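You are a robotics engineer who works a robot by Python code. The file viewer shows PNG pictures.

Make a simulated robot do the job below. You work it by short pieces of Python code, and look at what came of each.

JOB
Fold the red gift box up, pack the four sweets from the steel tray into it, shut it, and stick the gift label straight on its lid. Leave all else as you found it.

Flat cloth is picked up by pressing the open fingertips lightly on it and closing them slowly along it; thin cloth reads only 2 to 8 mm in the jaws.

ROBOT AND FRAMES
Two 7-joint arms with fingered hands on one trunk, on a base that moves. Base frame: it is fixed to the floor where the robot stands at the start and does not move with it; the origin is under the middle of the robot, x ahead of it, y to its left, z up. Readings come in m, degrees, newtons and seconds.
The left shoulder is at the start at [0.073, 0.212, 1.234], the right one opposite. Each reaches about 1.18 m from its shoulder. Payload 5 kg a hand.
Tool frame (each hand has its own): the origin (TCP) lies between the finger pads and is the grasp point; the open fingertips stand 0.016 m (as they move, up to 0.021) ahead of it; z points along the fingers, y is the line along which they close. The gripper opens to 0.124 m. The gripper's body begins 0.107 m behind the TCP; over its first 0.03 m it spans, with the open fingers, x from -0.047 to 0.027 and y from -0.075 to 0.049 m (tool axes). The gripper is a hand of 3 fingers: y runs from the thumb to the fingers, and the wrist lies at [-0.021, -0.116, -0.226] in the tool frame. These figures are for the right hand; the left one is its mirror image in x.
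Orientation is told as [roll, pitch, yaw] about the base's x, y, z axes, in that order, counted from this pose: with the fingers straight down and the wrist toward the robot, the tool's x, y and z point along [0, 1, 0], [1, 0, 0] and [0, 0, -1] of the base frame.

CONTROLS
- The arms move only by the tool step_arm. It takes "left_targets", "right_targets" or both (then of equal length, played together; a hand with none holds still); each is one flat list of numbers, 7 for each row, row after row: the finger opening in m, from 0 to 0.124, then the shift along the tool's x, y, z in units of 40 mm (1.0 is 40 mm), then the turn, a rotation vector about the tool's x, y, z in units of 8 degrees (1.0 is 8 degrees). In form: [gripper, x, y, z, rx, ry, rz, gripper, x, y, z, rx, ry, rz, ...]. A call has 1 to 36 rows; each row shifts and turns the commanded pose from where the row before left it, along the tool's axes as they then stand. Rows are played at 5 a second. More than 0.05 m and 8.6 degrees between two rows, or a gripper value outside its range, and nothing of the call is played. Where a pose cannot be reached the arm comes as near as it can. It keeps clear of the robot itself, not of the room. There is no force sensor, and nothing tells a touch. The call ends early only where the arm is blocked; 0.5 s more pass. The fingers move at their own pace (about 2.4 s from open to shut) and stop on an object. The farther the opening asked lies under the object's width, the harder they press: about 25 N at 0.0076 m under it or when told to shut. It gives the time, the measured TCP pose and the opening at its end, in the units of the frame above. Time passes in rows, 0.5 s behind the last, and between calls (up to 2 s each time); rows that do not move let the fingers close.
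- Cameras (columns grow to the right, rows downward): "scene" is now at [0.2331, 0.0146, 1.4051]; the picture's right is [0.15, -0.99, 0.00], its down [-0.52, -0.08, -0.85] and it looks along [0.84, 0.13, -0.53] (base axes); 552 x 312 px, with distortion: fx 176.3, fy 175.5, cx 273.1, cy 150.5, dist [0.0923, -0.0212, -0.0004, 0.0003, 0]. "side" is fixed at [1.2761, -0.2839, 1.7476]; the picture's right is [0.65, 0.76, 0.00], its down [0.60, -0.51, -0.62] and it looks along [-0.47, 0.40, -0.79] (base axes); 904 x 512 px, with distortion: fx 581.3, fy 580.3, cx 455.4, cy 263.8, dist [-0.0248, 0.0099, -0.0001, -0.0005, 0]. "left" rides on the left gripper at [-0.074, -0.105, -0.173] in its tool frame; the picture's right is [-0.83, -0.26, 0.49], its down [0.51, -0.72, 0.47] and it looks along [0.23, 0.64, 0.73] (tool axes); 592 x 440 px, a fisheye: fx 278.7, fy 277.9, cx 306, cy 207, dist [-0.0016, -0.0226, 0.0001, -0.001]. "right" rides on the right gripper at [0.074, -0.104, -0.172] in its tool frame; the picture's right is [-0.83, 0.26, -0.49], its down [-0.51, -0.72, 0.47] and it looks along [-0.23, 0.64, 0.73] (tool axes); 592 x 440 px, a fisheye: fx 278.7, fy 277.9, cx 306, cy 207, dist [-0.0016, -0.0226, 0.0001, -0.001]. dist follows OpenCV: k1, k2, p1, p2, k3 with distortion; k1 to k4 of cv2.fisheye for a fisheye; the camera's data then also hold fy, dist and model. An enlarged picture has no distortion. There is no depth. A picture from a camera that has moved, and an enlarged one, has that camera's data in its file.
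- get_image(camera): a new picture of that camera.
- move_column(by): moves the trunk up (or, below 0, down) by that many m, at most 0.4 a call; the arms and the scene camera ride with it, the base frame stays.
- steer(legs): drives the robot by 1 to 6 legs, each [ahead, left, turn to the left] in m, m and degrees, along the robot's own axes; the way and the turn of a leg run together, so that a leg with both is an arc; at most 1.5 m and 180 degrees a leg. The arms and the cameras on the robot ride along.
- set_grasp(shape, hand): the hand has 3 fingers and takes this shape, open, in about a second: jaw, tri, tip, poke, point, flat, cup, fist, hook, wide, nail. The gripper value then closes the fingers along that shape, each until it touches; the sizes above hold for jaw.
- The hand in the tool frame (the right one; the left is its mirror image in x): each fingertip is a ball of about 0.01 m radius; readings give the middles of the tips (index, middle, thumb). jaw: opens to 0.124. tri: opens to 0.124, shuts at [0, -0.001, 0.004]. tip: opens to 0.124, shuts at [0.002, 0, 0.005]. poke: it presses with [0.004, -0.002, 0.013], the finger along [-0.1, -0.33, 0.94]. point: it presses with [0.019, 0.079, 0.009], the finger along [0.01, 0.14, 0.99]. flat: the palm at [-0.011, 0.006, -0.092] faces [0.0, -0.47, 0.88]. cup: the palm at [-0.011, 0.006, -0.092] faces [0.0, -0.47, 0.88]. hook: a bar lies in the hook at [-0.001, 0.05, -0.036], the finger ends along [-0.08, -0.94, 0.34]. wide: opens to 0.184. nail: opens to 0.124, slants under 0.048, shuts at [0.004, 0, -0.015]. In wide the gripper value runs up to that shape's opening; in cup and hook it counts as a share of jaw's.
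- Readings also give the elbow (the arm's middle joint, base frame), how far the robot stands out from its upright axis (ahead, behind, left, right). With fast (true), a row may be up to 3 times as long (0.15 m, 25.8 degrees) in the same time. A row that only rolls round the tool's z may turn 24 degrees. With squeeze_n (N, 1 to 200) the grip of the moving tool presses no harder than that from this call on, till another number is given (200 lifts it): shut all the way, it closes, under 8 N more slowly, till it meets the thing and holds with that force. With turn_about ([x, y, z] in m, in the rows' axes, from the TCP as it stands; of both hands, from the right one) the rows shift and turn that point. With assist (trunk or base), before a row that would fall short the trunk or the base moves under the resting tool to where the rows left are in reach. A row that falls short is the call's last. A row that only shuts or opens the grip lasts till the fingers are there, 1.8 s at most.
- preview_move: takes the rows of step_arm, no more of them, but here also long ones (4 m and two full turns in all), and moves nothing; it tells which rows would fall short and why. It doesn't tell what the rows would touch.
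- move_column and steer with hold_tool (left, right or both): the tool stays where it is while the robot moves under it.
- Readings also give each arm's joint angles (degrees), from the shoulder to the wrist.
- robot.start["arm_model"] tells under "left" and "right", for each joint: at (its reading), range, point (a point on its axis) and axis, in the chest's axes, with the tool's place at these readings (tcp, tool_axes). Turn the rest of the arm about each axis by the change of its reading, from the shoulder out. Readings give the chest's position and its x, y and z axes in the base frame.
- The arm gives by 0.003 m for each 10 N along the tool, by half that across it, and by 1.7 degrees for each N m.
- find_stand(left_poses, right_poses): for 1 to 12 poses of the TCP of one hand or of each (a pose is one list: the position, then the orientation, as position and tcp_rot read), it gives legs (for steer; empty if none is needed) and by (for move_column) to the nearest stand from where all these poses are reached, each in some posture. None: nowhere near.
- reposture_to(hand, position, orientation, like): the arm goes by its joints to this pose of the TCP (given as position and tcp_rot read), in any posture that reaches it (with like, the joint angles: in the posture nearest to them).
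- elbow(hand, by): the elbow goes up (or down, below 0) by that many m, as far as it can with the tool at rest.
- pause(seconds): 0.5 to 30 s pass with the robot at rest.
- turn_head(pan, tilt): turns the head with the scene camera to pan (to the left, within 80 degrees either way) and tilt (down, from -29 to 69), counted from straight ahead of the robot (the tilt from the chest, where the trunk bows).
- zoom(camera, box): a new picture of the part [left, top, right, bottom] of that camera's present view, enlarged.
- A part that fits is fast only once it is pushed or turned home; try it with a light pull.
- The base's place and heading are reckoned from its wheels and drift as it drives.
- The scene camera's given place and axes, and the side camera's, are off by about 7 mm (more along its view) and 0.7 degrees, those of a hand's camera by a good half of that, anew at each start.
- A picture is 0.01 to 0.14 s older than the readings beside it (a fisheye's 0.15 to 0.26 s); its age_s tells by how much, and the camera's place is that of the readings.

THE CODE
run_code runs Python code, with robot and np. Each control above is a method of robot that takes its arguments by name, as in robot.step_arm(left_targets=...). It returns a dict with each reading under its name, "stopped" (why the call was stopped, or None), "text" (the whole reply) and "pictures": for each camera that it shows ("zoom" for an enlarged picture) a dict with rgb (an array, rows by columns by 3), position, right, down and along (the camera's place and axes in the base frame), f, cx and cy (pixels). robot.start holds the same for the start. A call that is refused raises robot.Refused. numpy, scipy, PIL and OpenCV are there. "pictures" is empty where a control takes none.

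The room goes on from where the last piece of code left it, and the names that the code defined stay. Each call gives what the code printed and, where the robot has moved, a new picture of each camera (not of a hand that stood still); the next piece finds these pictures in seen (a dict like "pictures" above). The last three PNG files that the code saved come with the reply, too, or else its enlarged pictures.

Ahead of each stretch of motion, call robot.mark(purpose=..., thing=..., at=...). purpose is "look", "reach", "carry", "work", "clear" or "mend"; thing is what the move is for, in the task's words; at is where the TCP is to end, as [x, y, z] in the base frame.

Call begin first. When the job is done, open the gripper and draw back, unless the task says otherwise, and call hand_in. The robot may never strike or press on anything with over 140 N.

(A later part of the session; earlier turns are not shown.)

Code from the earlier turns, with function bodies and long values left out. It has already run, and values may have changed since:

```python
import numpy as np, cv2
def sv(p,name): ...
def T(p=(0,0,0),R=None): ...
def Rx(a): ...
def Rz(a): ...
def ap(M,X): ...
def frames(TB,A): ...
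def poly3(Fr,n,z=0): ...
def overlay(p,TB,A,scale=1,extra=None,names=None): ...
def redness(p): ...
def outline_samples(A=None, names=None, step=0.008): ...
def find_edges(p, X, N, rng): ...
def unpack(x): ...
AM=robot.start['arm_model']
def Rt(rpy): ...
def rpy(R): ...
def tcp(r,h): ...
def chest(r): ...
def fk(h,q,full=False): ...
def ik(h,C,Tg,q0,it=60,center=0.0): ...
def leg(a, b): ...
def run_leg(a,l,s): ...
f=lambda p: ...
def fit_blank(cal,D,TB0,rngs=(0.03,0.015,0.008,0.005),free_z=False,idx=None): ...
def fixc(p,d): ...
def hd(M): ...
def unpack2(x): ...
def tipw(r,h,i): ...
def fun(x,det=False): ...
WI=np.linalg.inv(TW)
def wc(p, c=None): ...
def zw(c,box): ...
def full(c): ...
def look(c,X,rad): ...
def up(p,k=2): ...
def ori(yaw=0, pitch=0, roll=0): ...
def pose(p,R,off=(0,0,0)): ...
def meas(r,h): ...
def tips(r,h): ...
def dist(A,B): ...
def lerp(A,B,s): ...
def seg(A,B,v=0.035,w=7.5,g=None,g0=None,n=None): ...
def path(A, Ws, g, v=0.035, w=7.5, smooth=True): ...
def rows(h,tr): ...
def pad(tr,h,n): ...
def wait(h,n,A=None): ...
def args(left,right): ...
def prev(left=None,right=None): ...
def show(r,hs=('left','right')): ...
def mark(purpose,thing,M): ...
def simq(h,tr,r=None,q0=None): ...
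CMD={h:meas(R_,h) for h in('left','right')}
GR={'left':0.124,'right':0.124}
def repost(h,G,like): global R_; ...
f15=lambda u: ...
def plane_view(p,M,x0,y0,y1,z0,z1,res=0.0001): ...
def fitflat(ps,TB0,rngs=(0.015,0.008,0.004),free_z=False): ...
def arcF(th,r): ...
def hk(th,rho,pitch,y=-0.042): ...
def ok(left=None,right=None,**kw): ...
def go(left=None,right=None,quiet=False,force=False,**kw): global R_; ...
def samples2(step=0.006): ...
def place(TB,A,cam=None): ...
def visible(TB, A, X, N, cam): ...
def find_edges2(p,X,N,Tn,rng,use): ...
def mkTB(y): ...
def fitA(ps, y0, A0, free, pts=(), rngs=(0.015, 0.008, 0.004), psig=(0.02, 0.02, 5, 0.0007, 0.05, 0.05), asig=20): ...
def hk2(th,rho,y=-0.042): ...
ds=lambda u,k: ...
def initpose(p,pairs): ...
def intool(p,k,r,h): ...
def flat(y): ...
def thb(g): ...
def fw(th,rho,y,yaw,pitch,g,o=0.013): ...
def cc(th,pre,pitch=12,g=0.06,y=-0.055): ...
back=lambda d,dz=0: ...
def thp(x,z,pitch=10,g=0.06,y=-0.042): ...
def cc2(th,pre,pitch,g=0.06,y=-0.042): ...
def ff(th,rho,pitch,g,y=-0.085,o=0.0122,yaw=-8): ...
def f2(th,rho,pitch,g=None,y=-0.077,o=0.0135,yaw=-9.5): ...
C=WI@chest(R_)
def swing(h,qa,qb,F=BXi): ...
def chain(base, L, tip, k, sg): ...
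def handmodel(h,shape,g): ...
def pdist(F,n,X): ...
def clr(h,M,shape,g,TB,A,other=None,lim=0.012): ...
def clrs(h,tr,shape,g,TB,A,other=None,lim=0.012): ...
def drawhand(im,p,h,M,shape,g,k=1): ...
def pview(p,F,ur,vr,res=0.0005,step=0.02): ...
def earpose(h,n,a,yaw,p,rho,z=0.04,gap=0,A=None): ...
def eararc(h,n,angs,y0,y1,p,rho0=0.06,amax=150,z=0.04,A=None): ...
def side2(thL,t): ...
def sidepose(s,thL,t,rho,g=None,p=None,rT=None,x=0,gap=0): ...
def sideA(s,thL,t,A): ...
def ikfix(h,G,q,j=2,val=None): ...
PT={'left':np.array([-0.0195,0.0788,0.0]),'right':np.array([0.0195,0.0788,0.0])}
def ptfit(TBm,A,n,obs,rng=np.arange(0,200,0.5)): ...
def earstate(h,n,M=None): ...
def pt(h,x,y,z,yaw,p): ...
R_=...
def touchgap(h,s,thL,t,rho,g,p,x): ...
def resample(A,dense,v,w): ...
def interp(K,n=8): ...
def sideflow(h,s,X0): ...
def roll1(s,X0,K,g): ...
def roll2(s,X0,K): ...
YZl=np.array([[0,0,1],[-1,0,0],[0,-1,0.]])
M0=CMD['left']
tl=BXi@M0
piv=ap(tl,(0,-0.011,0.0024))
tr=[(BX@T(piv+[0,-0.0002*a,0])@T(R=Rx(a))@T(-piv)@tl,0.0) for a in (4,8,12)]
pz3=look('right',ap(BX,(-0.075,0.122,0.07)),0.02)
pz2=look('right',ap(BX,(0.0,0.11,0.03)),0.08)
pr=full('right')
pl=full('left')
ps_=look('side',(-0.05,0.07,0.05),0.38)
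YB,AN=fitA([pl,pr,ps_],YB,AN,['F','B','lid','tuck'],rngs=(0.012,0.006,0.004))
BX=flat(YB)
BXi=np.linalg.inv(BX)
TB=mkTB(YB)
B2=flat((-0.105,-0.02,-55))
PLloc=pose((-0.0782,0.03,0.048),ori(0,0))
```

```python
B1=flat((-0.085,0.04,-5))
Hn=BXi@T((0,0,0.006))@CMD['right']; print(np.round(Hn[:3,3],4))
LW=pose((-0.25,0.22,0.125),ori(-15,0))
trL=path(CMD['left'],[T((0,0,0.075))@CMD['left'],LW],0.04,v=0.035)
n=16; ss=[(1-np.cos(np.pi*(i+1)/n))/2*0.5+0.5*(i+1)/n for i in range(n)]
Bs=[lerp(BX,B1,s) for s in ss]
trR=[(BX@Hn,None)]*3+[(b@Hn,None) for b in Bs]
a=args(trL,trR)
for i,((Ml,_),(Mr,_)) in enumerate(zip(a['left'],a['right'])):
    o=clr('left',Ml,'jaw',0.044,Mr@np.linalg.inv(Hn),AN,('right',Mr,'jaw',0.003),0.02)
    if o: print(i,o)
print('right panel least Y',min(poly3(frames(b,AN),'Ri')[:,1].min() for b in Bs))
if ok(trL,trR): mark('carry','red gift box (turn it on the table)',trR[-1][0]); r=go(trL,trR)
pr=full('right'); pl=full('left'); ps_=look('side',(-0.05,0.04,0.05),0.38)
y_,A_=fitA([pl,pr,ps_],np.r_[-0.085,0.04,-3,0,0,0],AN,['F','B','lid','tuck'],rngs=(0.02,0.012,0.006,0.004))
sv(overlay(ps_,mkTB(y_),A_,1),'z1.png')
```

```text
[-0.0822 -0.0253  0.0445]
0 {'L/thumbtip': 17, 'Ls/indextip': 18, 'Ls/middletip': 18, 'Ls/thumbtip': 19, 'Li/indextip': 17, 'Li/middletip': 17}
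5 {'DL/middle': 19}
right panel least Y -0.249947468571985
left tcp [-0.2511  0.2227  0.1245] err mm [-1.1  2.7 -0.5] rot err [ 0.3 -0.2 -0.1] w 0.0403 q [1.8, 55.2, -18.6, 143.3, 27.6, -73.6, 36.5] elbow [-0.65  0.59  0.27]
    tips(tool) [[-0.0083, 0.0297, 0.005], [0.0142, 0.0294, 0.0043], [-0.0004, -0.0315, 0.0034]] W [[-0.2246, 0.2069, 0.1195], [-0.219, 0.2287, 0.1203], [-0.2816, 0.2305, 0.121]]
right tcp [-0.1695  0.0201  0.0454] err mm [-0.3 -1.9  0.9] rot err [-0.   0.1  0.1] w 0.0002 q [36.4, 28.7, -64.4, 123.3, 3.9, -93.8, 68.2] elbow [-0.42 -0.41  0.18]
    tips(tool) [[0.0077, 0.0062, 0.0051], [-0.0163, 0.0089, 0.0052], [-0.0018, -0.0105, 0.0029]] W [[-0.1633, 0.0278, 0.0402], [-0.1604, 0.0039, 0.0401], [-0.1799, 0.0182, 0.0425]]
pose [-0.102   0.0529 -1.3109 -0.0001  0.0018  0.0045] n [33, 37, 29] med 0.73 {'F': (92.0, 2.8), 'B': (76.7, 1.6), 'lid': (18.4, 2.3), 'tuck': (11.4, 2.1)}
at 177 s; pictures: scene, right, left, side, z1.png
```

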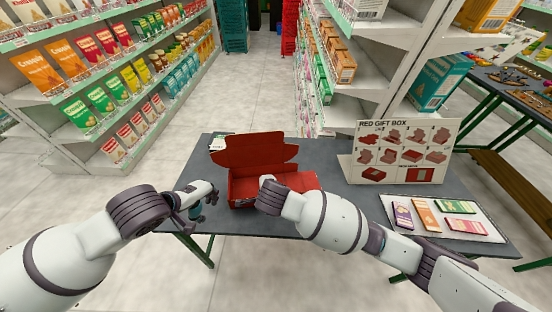

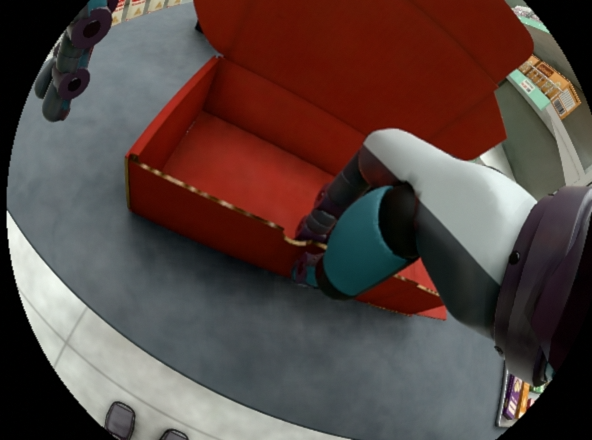

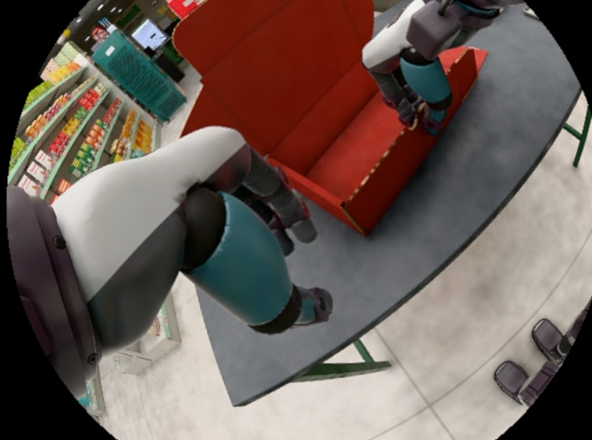

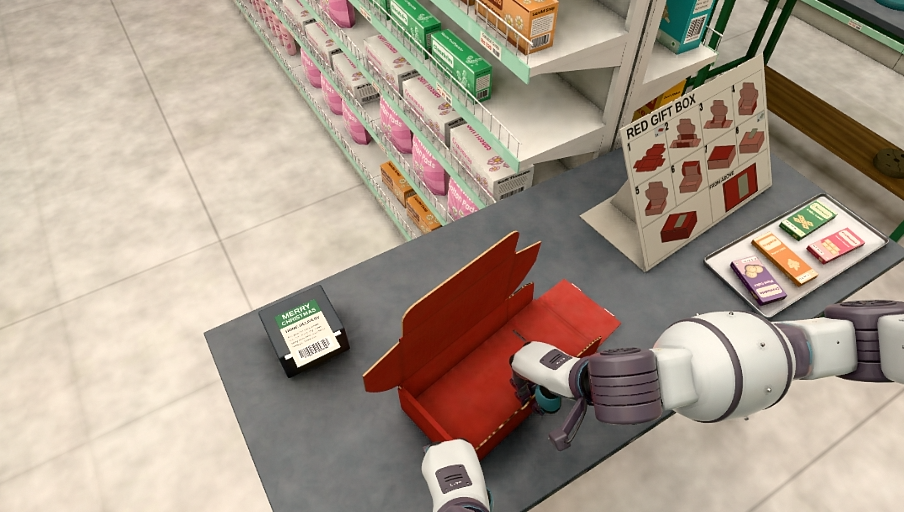

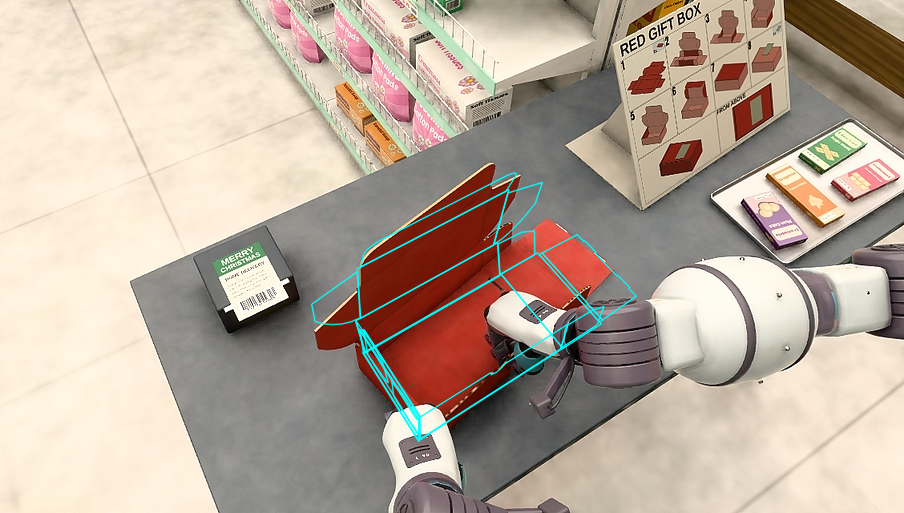

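```python
pf=full('side'); y0=initpose(pf,[((0.07,-0.282),(567,280)),((-0.07,-0.282),(620,322)),((0.078,0.13),(401,404))]); print(y0)
YB,AN=fitA([pl,pr,ps_],y0,AN,['F','B','lid','tuck'],rngs=(0.012,0.006,0.004)); BX=flat(YB); BXi=np.linalg.inv(BX); TB=mkTB(YB)
sv(overlay(ps_,TB,AN,1),'z1.png')
pz=look('right',ap(BX,(0.0,0.12,0.01)),0.08); sv(up(pz,1.5),'z2.png')
```

```text
[-0.0939  0.0541  7.7459  0.      0.      0.    ]
pose [-0.0963  0.0569  8.7095  0.0004  0.0012 -0.009 ] n [105, 168, 223] med 0.39 {'F': (86.8, 1.2), 'B': (86.0, 0.5), 'lid': (8.5, 0.7), 'tuck': (2.2, 0.8)}
at 177 s; pictures: z1.png, z2.png
```

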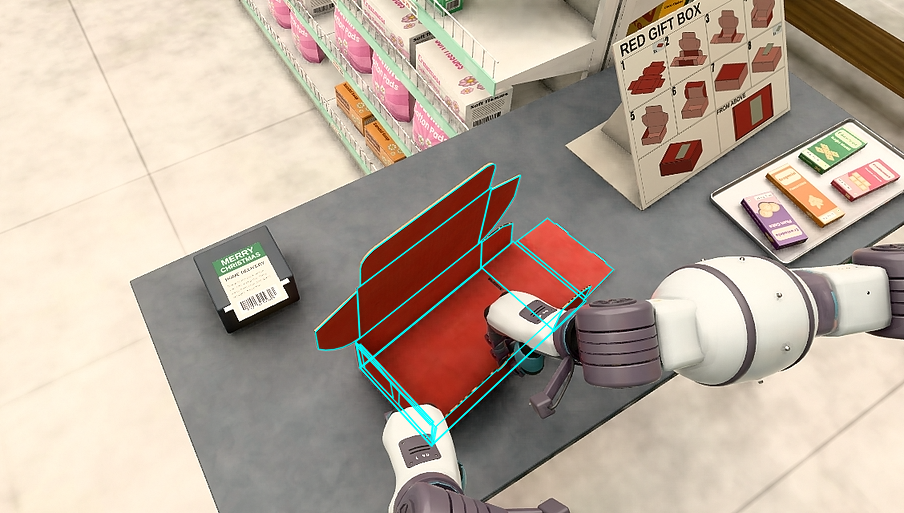

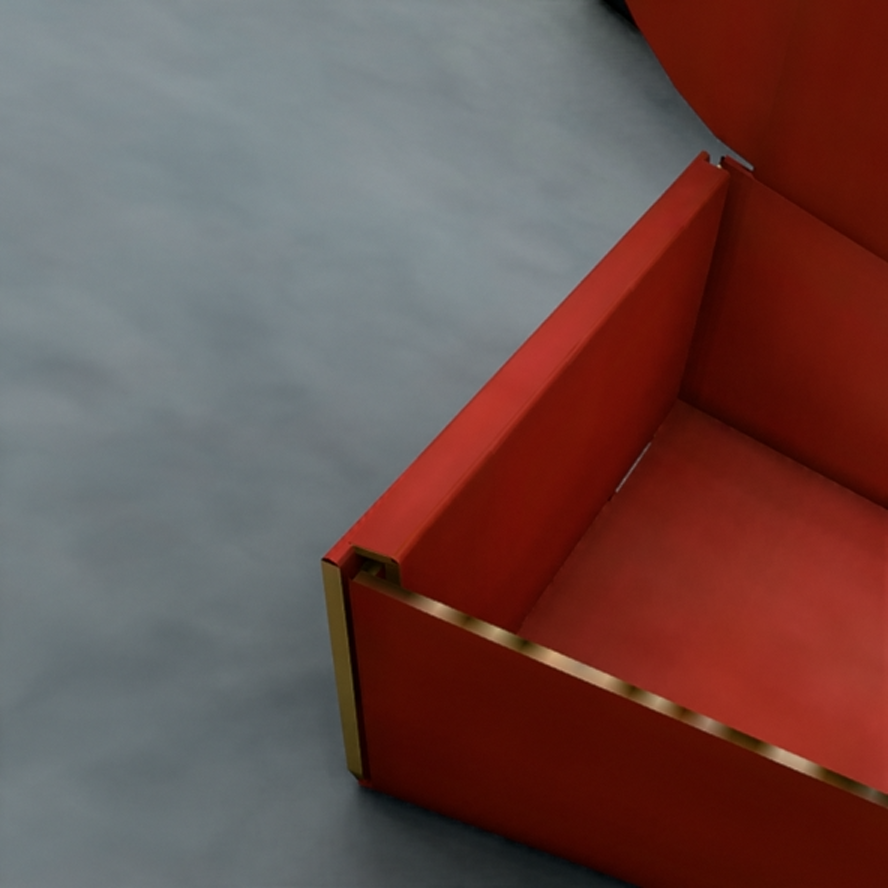

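```python
B2=flat((-0.105,-0.02,-55))
RS=B2@pose((0.04,-0.265,0.085),ori(88,20),PT['right'])
PL=BX@pose((-0.0795,0.032,0.045),ori(0,0))
Mr=CMD['right']; Mu=BX@pose((-0.082,-0.05,0.115),ori(-10,0))
trR=[(Mr,0.04)]*3+path(Mr,[T((0,0,0.07))@Mr,pose((-0.22,-0.14,0.125),ori(10,8)),RS],0.04,v=0.04)
trL=wait('left',7)+path(CMD['left'],[BX@T((-0.002,0,0.068))@BXi@PL,PL],0.04,v=0.035)
a=args(trL,trR)
for i,((Ml,_),(Mr_,_)) in enumerate(zip(a['left'],a['right'])):
    o=clr('left',Ml,'jaw',0.04,TB,AN,('right',Mr_,'jaw',0.04),0.015); o2=clr('right',Mr_,'jaw',0.04,TB,AN,None,0.012)
    if o or o2: print(i,o,o2)
if ok(trL,trR):
    mark('reach','red gift box (front wall, with the left hand)',PL); r=go(trL,trR)
    r=go([(PL,0.0)],squeeze_n=35)
    r=robot.set_grasp(shape='point',hand='right'); R_=r; GR['right']=0.124; show(r,['right'])
```

```text
PREVIEW ['right hand would fall short: row 10, 11, 12, 13, 14 (row 10: joint 4 at its end (1 is at the shoulder); short by 0.026 m and 3.0 degrees; another posture of the arm reaches the last pose; with assist the robot looks for a place from which the rows are in reach)', 'left fingertips at the last pose, as now bent (base frame): [[1.026, 0.022, 0.862], [1.025, -0.002, 0.863], [1.087, 0.011, 0.863]]', 'right fingertips at the last pose, as now bent (base frame): [[1.28, 0.305, 0.878], [1.268, 0.326, 0.879], [1.291, 0.321, 0.875]]']
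at 177 s; pictures: scene, side
```

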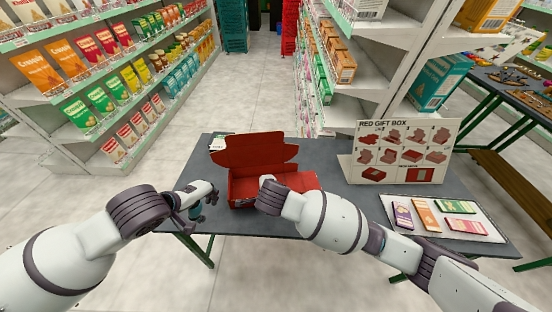

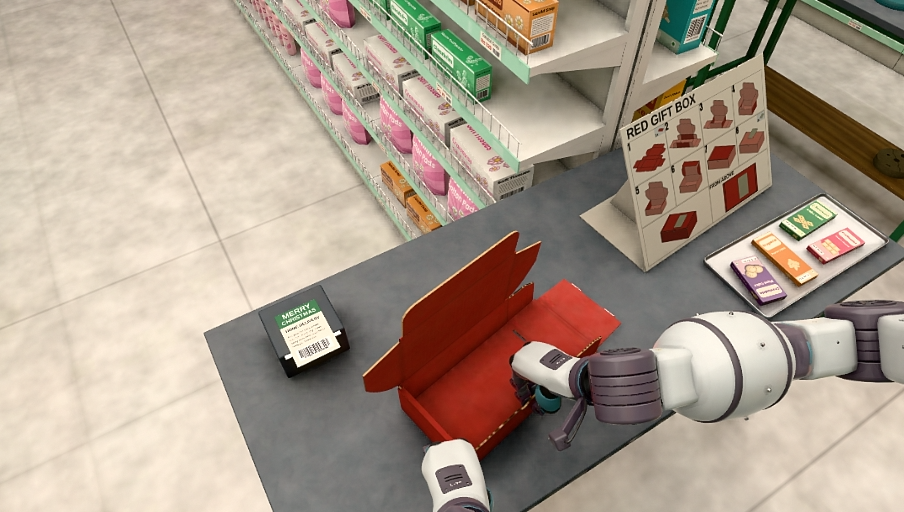

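```python
BXs=BX.copy()
def wd(h,G): return np.linalg.norm(ap(G,(0.0213*(1 if h=='left' else -1),-0.1157,-0.2256))-ap(C,AM[h]['point'][1]))
C=WI@chest(R_); print('left now',wd('left',CMD['left']))
for cen in ((-0.105,-0.02,-55),(-0.09,-0.04,-57)):
  BX=flat(cen); TB2=BX
  for p_ in (20,30):
    keys=[pt('right',0.04,-0.265,0.07,88,p_),eararc('right','BR',[0],88,60,p_)[0][0],eararc('right','BR',[150],88,60,p_)[0][0],pt('right',-0.1,-0.226,0.042,75,p_),eararc('right','FR',[0],75,85,p_)[0][0],eararc('right','FR',[150],75,85,p_)[0][0],pt('right',-0.035,-0.275,0.075,90,35),sidepose('R',0,0,0.058,0.058,70,gap=0.015,x=-0.028)[0],sidepose('R',85,13,0.05,0.058,55,x=-0.028)[0],sidepose('R',90,180,0.04,rT=0.04,x=-0.028)[0]]
    print(cen,p_,np.round([wd('right',G) for G in keys],3))
    q=np.array(R_['right_joint angles']); out=[]
    for G in keys:
        q,el,e=ikfix('right',G,q,2,-35); out.append(np.round(q[3:]).astype(int).tolist())
    print('   ',out)
angs=list(range(0,151,25))
print('BR'); clrs('right',eararc('right','BR',angs,88,60,30),'point',0.124,TB2,[{**AN,'BR':a} for a in angs],None,0.006)
print('FR'); clrs('right',eararc('right','FR',angs,75,85,30),'point',0.124,TB2,[{**AN,'BR':92,'FR':a} for a in angs],None,0.006)
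BX=BXs
```

```text
left now 0.35965103295770884
(-0.105, -0.02, -55) 20 [0.403 0.468 0.434 0.371 0.382 0.427 0.432 0.661 0.458 0.452]
    [[137, -55, -30, 106], [128, -24, -19, 76], [133, -23, -57, 59], [142, -40, -43, 59], [140, -32, -45, 52], [134, -6, -40, 36], [133, -91, -33, 123], [97, -156, -58, 173], [130, -101, -23, 127], [130, 24, -79, 16]]
(-0.105, -0.02, -55) 30 [0.442 0.501 0.464 0.414 0.423 0.46  0.432 0.661 0.458 0.452]
    [[132, -81, -33, 126], [123, -70, -18, 117], [129, -41, -48, 70], [136, -64, -35, 79], [135, -54, -34, 70], [129, -26, -27, 52], [133, -91, -33, 123], [97, -156, -58, 173], [130, -101, -23, 127], [130, 24, -79, 16]]
(-0.09, -0.04, -57) 20 [0.406 0.472 0.438 0.372 0.384 0.431 0.434 0.663 0.462 0.458]
    [[137, -55, -32, 109], [128, -27, -20, 81], [132, -23, -58, 61], [142, -39, -45, 61], [140, -32, -46, 54], [133, -7, -41, 40], [133, -90, -35, 123], [97, -153, -58, 172], [129, -99, -24, 126], [130, 25, -78, 18]]
(-0.09, -0.04, -57) 30 [0.445 0.505 0.468 0.415 0.425 0.464 0.434 0.663 0.462 0.458]
    [[131, -80, -34, 127], [123, -71, -20, 119], [128, -41, -49, 72], [136, -63, -37, 80], [134, -54, -36, 72], [129, -28, -28, 56], [133, -90, -35, 123], [97, -153, -58, 172], [129, -99, -24, 126], [130, 25, -78, 18]]
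BR
  row 0 {'BR/index': 1, 'BR/indextip': 0}
  row 1 {'BR/index': 5, 'BR/indextip': 0}
  row 2 {'BR/indextip': 0}
  row 3 {'BR/indextip': 0}
  row 4 {'BR/indextip': 0}
  row 5 {'BR/indextip': 0}
  row 6 {'BR/indextip': 0}
FR
  row 0 {'FR/index': 1, 'FR/indextip': 0}
  row 1 {'FR/index': 6, 'FR/indextip': 0}
  row 2 {'FR/indextip': 0}
  row 3 {'FR/indextip': 0}
  row 4 {'FR/indextip': 0}
  row 5 {'FR/indextip': 0}
  row 6 {'FR/indextip': 0}
at 177 s; pictures: none, as the robot has not moved
```

```python
B2=flat((-0.095,-0.04,-57))
RS=B2@pose((0.05,-0.265,0.085),ori(88,25),PT['right'])
trR=[(Mr,0.04)]*3+path(Mr,[T((0,0,0.07))@Mr,pose((-0.19,-0.15,0.125),ori(10,12)),RS],0.04,v=0.04)
a=args(trL,trR)
for i,((Ml,_),(Mr_,_)) in enumerate(zip(a['left'],a['right'])):
    o=clr('left',Ml,'jaw',0.04,TB,AN,('right',Mr_,'jaw',0.04),0.015); o2=clr('right',Mr_,'jaw',0.04,TB,AN,None,0.012)
    if o or o2: print(i,o,o2)
if ok(trL,trR):
    mark('reach','red gift box (front wall, with the left hand)',PL); r=go(trL,trR)
    r=go([(PL,0.0)],squeeze_n=35)
    r=robot.set_grasp(shape='point',hand='right'); R_=r; GR['right']=0.124; show(r,['right'])
    pr=full('right'); pl=full('left'); ps_=look('side',(-0.05,0.04,0.05),0.38)
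    YB,AN=fitA([pl,pr,ps_],YB,AN,['F','B','lid','tuck'],rngs=(0.012,0.006,0.004)); BX=flat(YB); BXi=np.linalg.inv(BX); TB=mkTB(YB)
    sv(overlay(ps_,TB,AN,1),'z1.png')
```

```text
left tcp [-0.179   0.0755  0.0472] err mm [ 0.7 -1.   2.2] rot err [-0.2 -0.2 -0. ] w 0.0403 q [16.0, 25.8, -40.3, 128.5, -4.6, -93.6, 52.7] elbow [-0.56  0.4   0.12]
    tips(tool) [[-0.0083, 0.0297, 0.005], [0.0142, 0.0294, 0.0043], [-0.0004, -0.0315, 0.0034]] W [[-0.1484, 0.0718, 0.0423], [-0.1521, 0.094, 0.0429], [-0.2101, 0.0704, 0.0437]]
right tcp [-0.3402 -0.2801  0.0508] err mm [ 1.  -0.3 -0.9] rot err [ 0.  -0.4  0.2] w 0.0407 q [-2.2, 89.9, -58.1, 135.5, -70.2, -35.3, 122.1] elbow [-0.62 -0.69  0.51]
    tips(tool) [[0.0073, 0.0307, 0.0053], [-0.0161, 0.0299, 0.0054], [-0.0006, -0.0303, 0.0039]] W [[-0.3183, -0.2583, 0.0591], [-0.3068, -0.2786, 0.0587], [-0.3619, -0.294, 0.0343]]
left tcp [-0.1791  0.0757  0.047 ] err mm [ 0.6 -0.8  2. ] rot err [-0.2 -0.2 -0. ] w 0.0 q [15.9, 25.9, -40.2, 128.5, -4.6, -93.4, 52.7] elbow [-0.56  0.4   0.12]
    tips(tool) [[-0.0087, 0.0083, 0.0056], [0.0148, 0.0091, 0.0055], [-0.0002, -0.0117, 0.0038]] W [[-0.1695, 0.0684, 0.0414], [-0.1723, 0.0917, 0.0414], [-0.1906, 0.0738, 0.0431]]
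right tcp [-0.3409 -0.2785  0.0505] err mm [ 0.3  1.3 -1.2] rot err [ 0.  -0.2 -0.1] w 0.0 q [-2.1, 89.8, -58.1, 135.5, -69.6, -35.3, 121.7] elbow [-0.62 -0.69  0.52]
    tips(tool) [[0.0188, 0.0784, -0.0008], [-0.0136, -0.0093, -0.0658], [0.025, 0.0399, -0.0325]] W [[-0.29, -0.226, 0.0845], [-0.3652, -0.3088, 0.1061], [-0.3347, -0.2455, 0.0968]]
pose [-0.097   0.0583  7.6663 -0.0008 -0.0072  0.0007] n [182, 143, 256] med 0.42 {'F': (87.9, 0.8), 'B': (85.6, 0.4), 'lid': (9.0, 0.7), 'tuck': (1.4, 0.8)}
at 185 s; pictures: scene, right, left, side, z1.png
```

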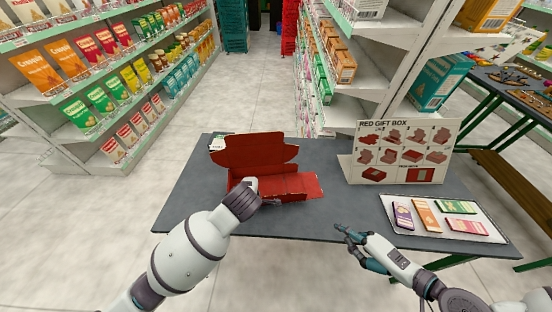

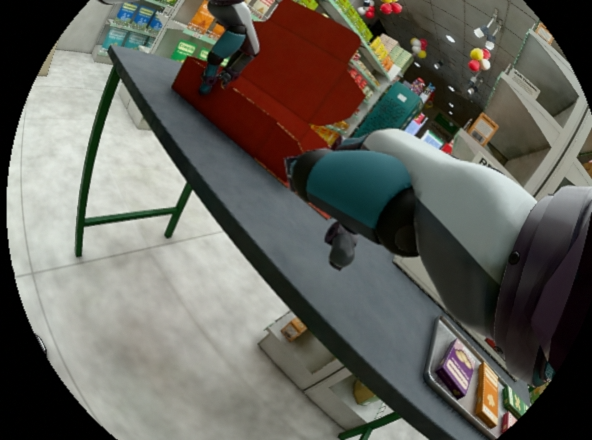

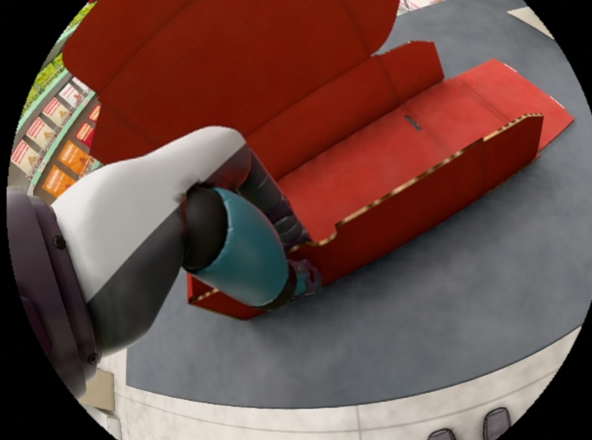

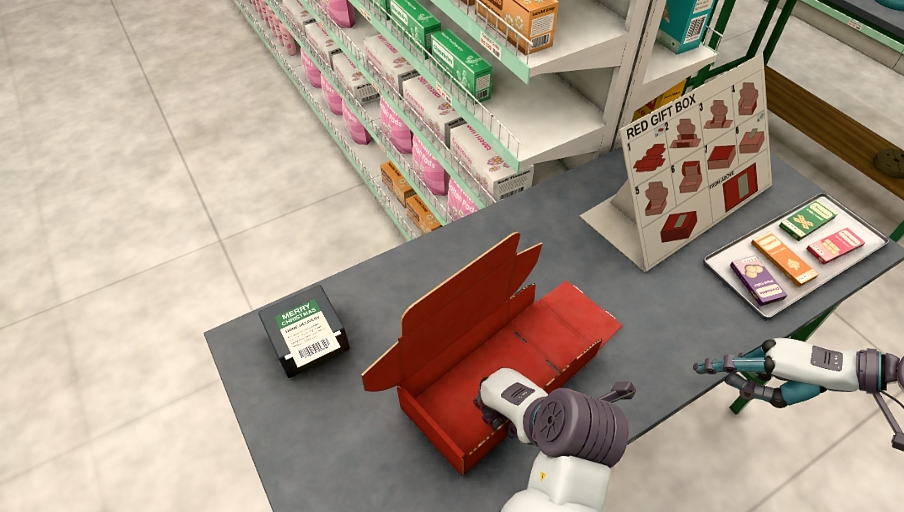

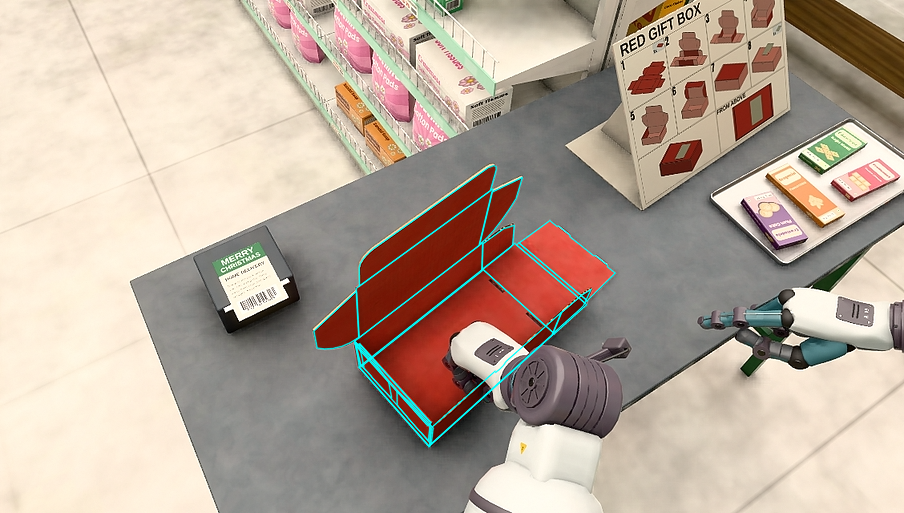

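```python
Hn=BXi@T((0,0,0.001))@CMD['left']
End=B2@Hn; End=T(End[:3,3],Rz(-7)@End[:3,:3]); Bend=End@np.linalg.inv(Hn)
n=15; ss=[(1-np.cos(np.pi*(i+1)/n))/2*0.5+0.5*(i+1)/n for i in range(n)]
Bs=[lerp(BX,Bend,s) for s in ss]; trL=[(b@Hn,None) for b in Bs]
for i,b in enumerate(Bs):
    o=clr('right',CMD['right'],'point',0.124,b,AN,('left',b@Hn,'jaw',0.003),0.025)
    if o: print(i,o)
print('right panel least Y',min(poly3(frames(b,AN),'Ri')[:,1].min() for b in Bs))
if ok(trL): mark('carry','red gift box (turn it on the table)',trL[-1][0]); r=go(trL)
pr=full('right'); pl=full('left'); ps_=look('side',(-0.1,-0.04,0.05),0.38)
y_,A_=fitA([pl,pr,ps_],np.r_[-0.095,-0.04,-57,0,0,0],AN,['F','B','lid','tuck'],rngs=(0.02,0.012,0.006,0.004))
sv(overlay(ps_,mkTB(y_),A_,1),'z1.png')
```

```text
right panel least Y -0.2754737979060329
left tcp [-0.1119  0.044   0.0467] err mm [2.  1.5 0.7] rot err [-0.  -0.1  0.2] w 0.0 q [37.8, 38.4, -49.8, 111.9, 54.4, -63.1, -11.9] elbow [-0.44  0.49  0.22]
    tips(tool) [[-0.0078, 0.0067, 0.0052], [0.0158, 0.0072, 0.0041], [-0.0001, -0.0104, 0.004]] W [[-0.1158, 0.0345, 0.0415], [-0.0946, 0.0448, 0.0426], [-0.1168, 0.0532, 0.0426]]
pose [ -0.0987  -0.038  -59.2647   0.0006  -0.0138   0.031 ] n [193, 204, 224] med 0.52 {'F': (89.4, 0.5), 'B': (86.1, 0.4), 'lid': (8.4, 0.7), 'tuck': (2.1, 0.7)}
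at 189 s; pictures: scene, right, left, side, z1.png
```

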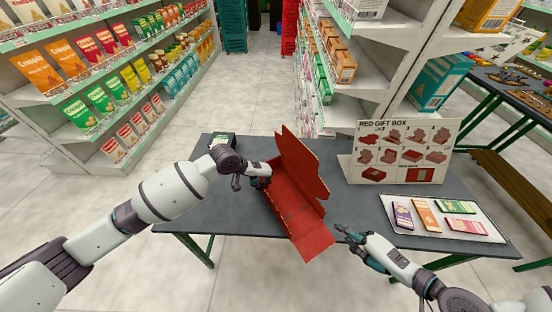

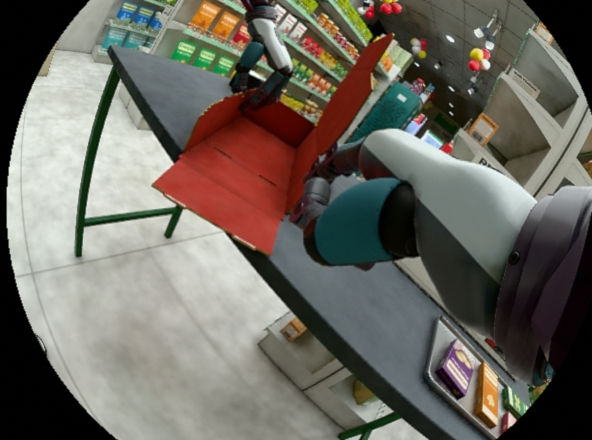

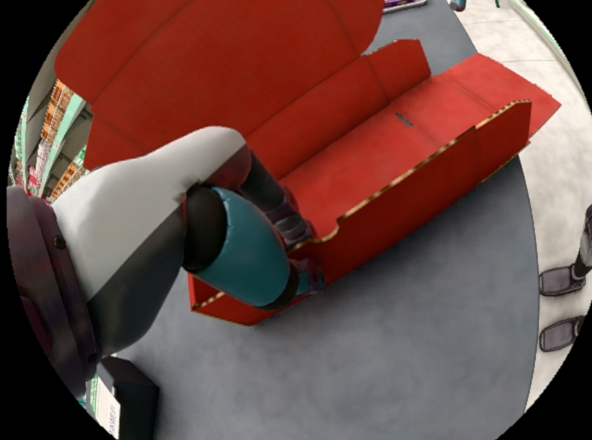

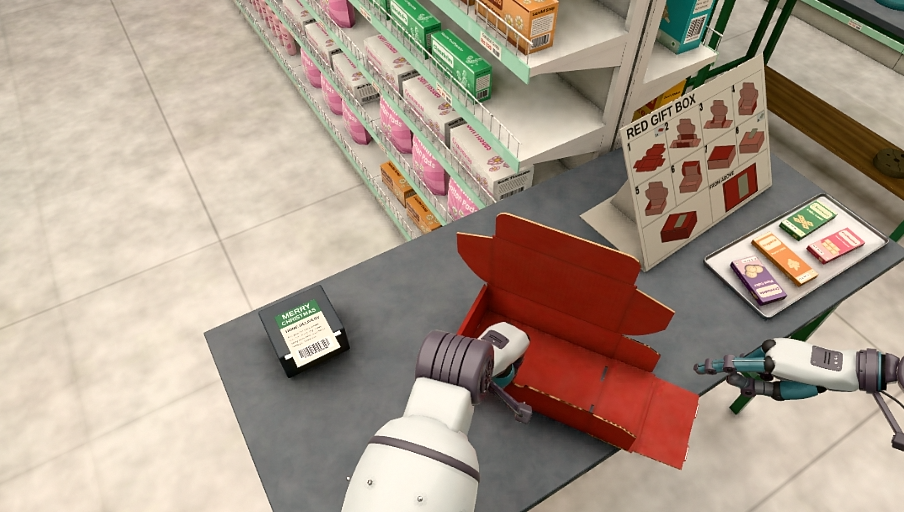

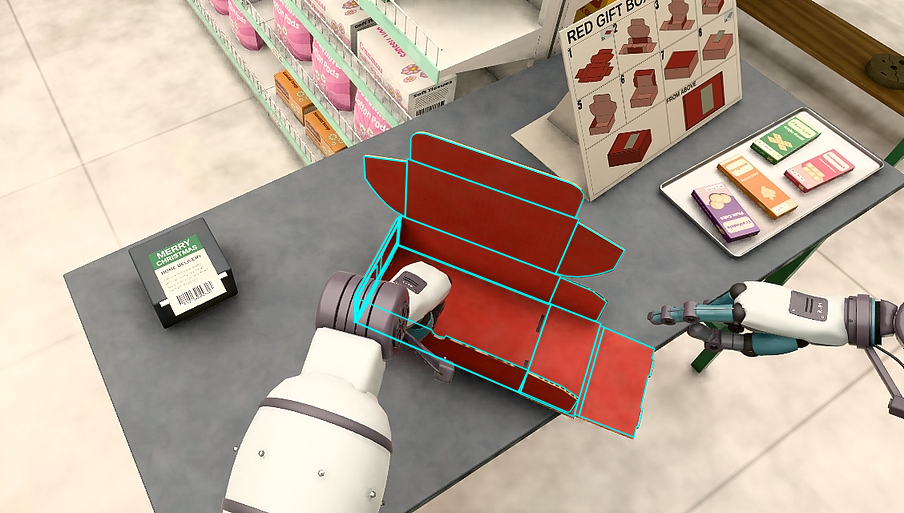

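```python
YB,AN=y_,A_; BX=flat(YB); BXi=np.linalg.inv(BX); TB=mkTB(YB)
PLD=T((0,0,-0.008))@CMD['left']; OT=('left',PLD,'jaw',0.003)
E0=earpose('right','BR',0,88,25,0.06,gap=0.006); Ea=earpose('right','BR',0,88,25,0.108,z=0.052,gap=0.013)
apR=path(CMD['right'],[Ea,E0],None,v=0.03)
angs=list(np.arange(0,145,12))
arc=eararc('right','BR',angs,88,60,25,amax=144)
clrs('right',apR,'point',0.124,TB,AN,OT,0.012)
if ok(seg(CMD['left'],PLD,n=3),apR+arc):
    mark('reach','red gift box (back-right ear)',E0); r=go(seg(CMD['left'],PLD,n=3),apR)
    mark('work','red gift box (back-right ear)',arc[-1][0]); r=go(right=arc); show(r,['left'])
pr=full('right'); pl=full('left'); ps_=look('side',(-0.1,-0.04,0.05),0.38)
y_,A_=fitA([pl,pr,ps_],YB,{**AN,'BR':138},['F','B','lid','tuck'],rngs=(0.012,0.006,0.004))
pq=look('right',ap(BX,(0.03,-0.09,0.04)),0.07); sv(overlay(pq,mkTB(y_),A_,1.5),'z1.png')
pz=look('left',ap(BX,(0.03,-0.1,0.04)),0.09); sv(overlay(pz,mkTB(y_),A_,1.5),'z2.png')
```

```text
row 3 {'BR/index': 6, 'BR/indextip': 6}
left tcp [-0.1111  0.0434  0.045 ] err mm [2.8 0.9 7. ] rot err [-0.3 -0.4  0.3] w 0.0 q [37.5, 38.2, -50.0, 111.3, 54.5, -62.6, -12.3] elbow [-0.44  0.48  0.22]
    tips(tool) [[-0.0078, 0.0067, 0.0052], [0.0146, 0.0069, 0.0035], [-0.0002, -0.0098, 0.0029]] W [[-0.1149, 0.0339, 0.0398], [-0.095, 0.044, 0.0416], [-0.1158, 0.052, 0.042]]
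right tcp [-0.2604 -0.2719  0.0058] err mm [ 1.2 -4.2 -0.9] rot err [ 0.1 -0.3  0.3] w 0.119 q [8.5, 79.3, -59.5, 126.4, -56.7, -27.9, 111.6] elbow [-0.61 -0.68  0.43]
    tips(tool) [[0.0183, 0.0775, 0.0006], [-0.0141, -0.0089, -0.069], [0.0228, 0.0372, -0.0315]] W [[-0.2077, -0.2218, 0.0383], [-0.2864, -0.3025, 0.0643], [-0.2538, -0.2422, 0.0501]]
right tcp [-0.2324 -0.1494  0.0089] err mm [-0.7  1.3  2.2] rot err [ 0.1 -0.3  0.2] w 0.119 q [11.1, 52.9, -61.0, 131.6, -36.7, -67.9, 85.1] elbow [-0.6  -0.58  0.24]
    tips(tool) [[0.0187, 0.0747, 0.0004], [-0.0141, -0.0089, -0.069], [0.0228, 0.0372, -0.0315]] W [[-0.165, -0.1297, 0.0405], [-0.2697, -0.1642, 0.0674], [-0.2126, -0.1264, 0.0533]]
left tcp [-0.1106  0.0416  0.0453] err mm [ 3.3 -0.9  7.3] rot err [-0.3 -0.4  0.3] w 0.0 q [37.7, 38.1, -49.9, 111.4, 54.4, -62.7, -12.1] elbow [-0.44  0.49  0.22]
    tips(tool) [[-0.0084, 0.0085, 0.0051], [0.0146, 0.0069, 0.0035], [0.0001, -0.0097, 0.0036]] W [[-0.1141, 0.0302, 0.0402], [-0.0944, 0.0422, 0.0419], [-0.1149, 0.0502, 0.0416]]
pose [ -0.0955  -0.0399 -59.5245   0.0004  -0.0039   0.0193] n [172, 211, 231] med 0.46 {'F': (88.5, 0.9), 'B': (86.7, 0.5), 'lid': (7.6, 0.8), 'tuck': (2.9, 1.0)}
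at 194 s; pictures: scene, right, side, z1.png, z2.png
```

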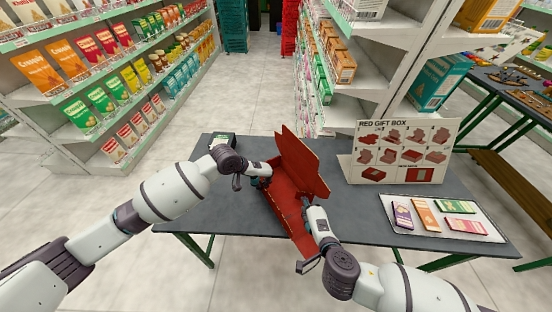

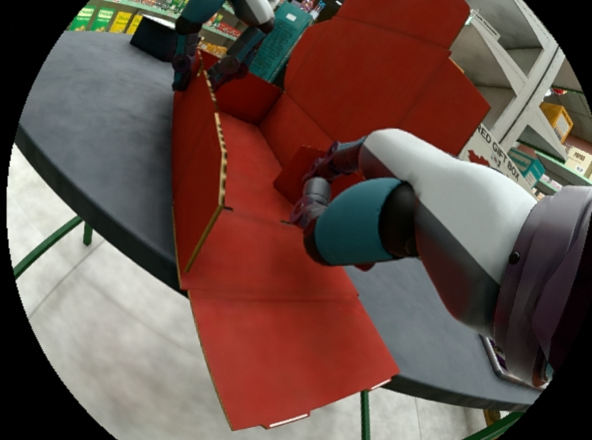

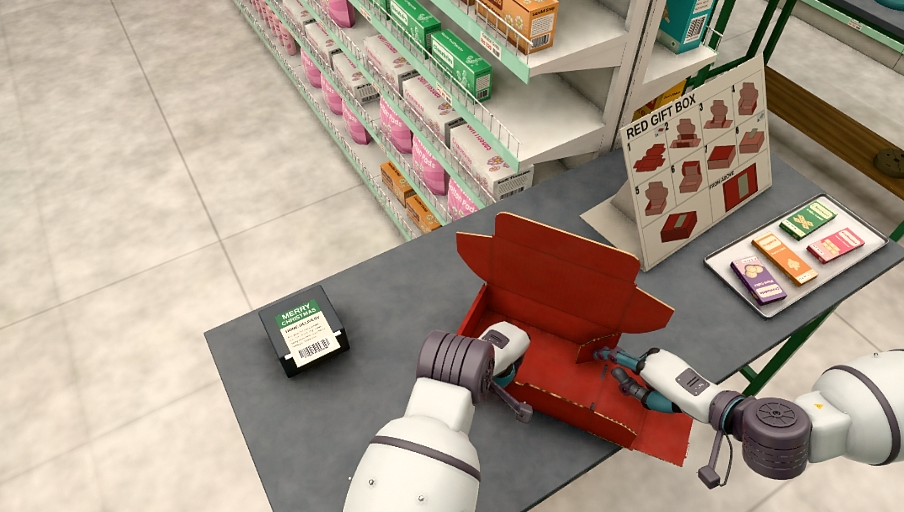

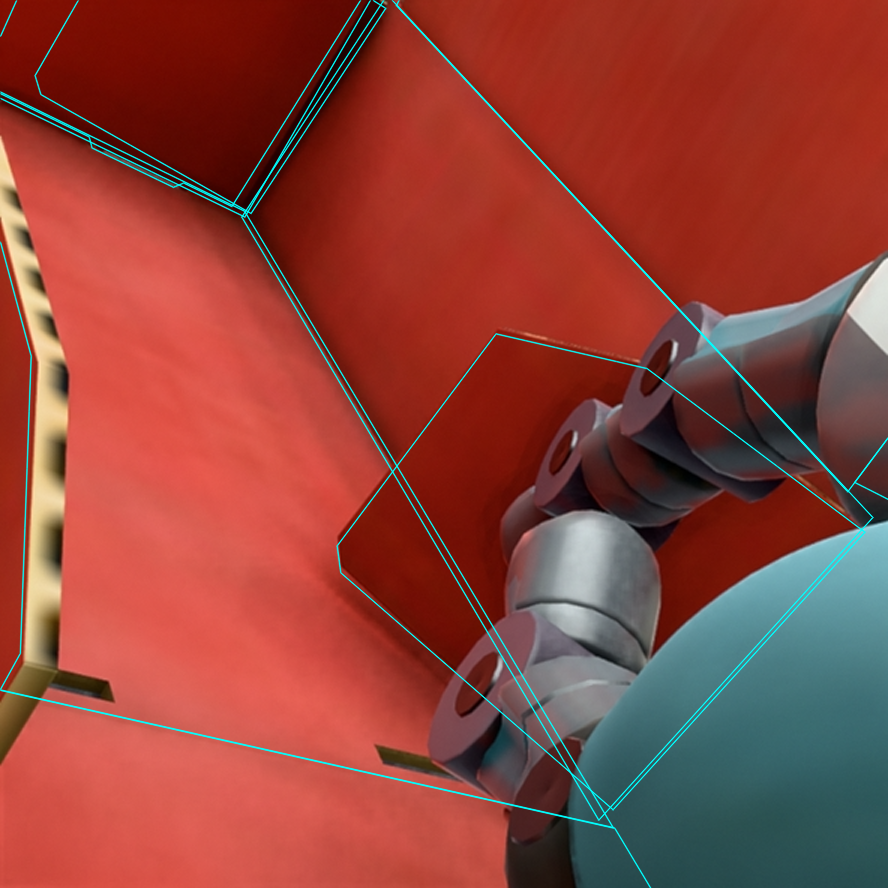

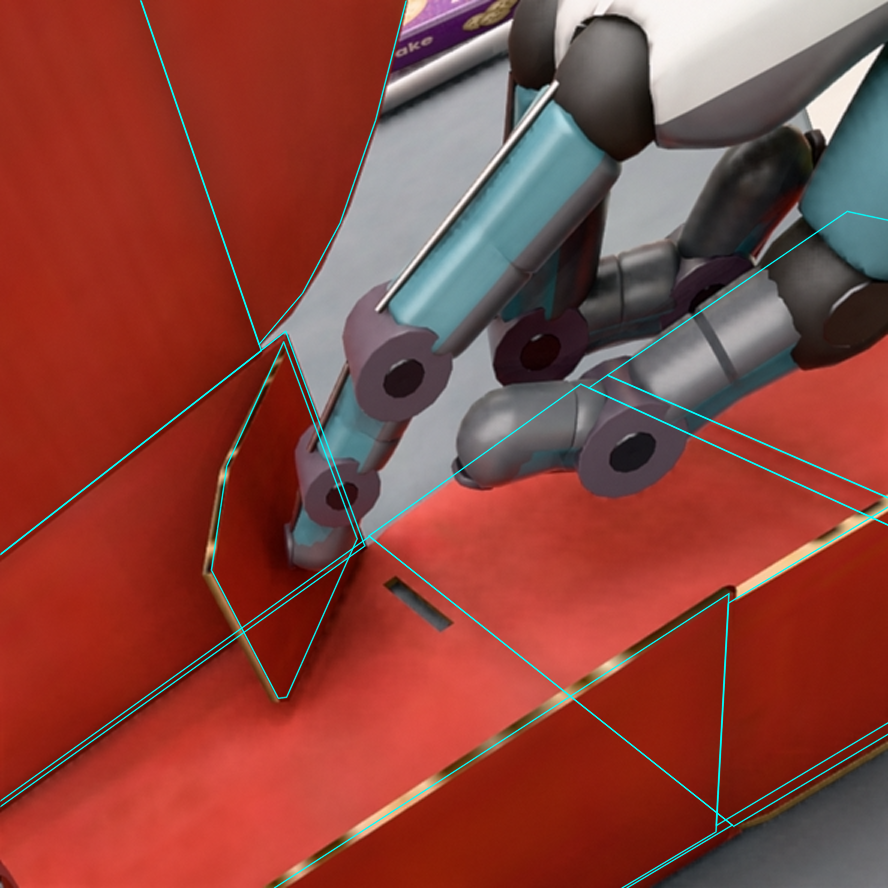

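```python
YB=(YB+y_)/2; AN={**A_,'BR':93}; BX=flat(YB); BXi=np.linalg.inv(BX); TB=mkTB(YB)
a,rho,yw=earstate('right','BR'); print(a,rho,yw)
rel=[(earpose('right','BR',aa,yw+(a-aa)*0.1,25,rho+0.00012*(a-aa)),None) for aa in (128,108,88)]
ap_=path(rel[-1][0],[pt('right',-0.005,-0.182,0.043,70,26),pt('right',-0.055,-0.228,0.043,75,28),pt('right',-0.1,-0.228,0.042,75,28),earpose('right','FR',0,75,27,0.06,gap=0.006)],None,v=0.03)
arc=eararc('right','FR',list(np.linspace(0,142,12)),75,85,27,amax=142)
clrs('right',ap_,'point',0.124,TB,AN,OT,0.01)
if ok(right=rel+ap_+arc):
    mark('reach','red gift box (front-right ear)',ap_[-1][0]); r=go(right=rel+ap_,quiet=True)
    mark('work','red gift box (front-right ear)',arc[-1][0]); r=go(right=arc)
pr=full('right'); pl=full('left'); ps_=look('side',(-0.1,-0.04,0.05),0.38)
y_,A_=fitA([pl,pr,ps_],YB,{**AN,'FR':139},['F','B','lid','tuck'],rngs=(0.008,0.004))
pz=look('left',ap(BX,(0.0,-0.11,0.04)),0.1); sv(overlay(pz,mkTB(y_),A_,1.5),'z2.png')
```

```text
142.2035767805736 0.039450760541889944 60.12988477276936
  row 6 {'FR/index': 7, 'FR/indextip': 6}
right tcp [-0.2667 -0.1014  0.0038] err mm [-1.4 -2.2 -0.5] rot err [ 0.1 -0.2 -0.1] w 0.119 q [13.6, 58.6, -65.7, 131.4, -39.1, -45.2, 81.1] elbow [-0.59 -0.6   0.27]
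    tips(tool) [[0.018, 0.0774, 0.0001], [-0.0141, -0.0089, -0.069], [0.0228, 0.0372, -0.0315]] W [[-0.2122, -0.0555, 0.0391], [-0.2962, -0.1311, 0.0611], [-0.2596, -0.0728, 0.0488]]
pose [ -0.0958  -0.0393 -59.3701  -0.0001   0.0067  -0.0096] n [167, 206, 223] med 0.66 {'F': (89.8, 0.9), 'B': (86.4, 0.6), 'lid': (8.3, 0.9), 'tuck': (1.1, 0.9)}
at 200 s; pictures: scene, right, side, z2.png
```

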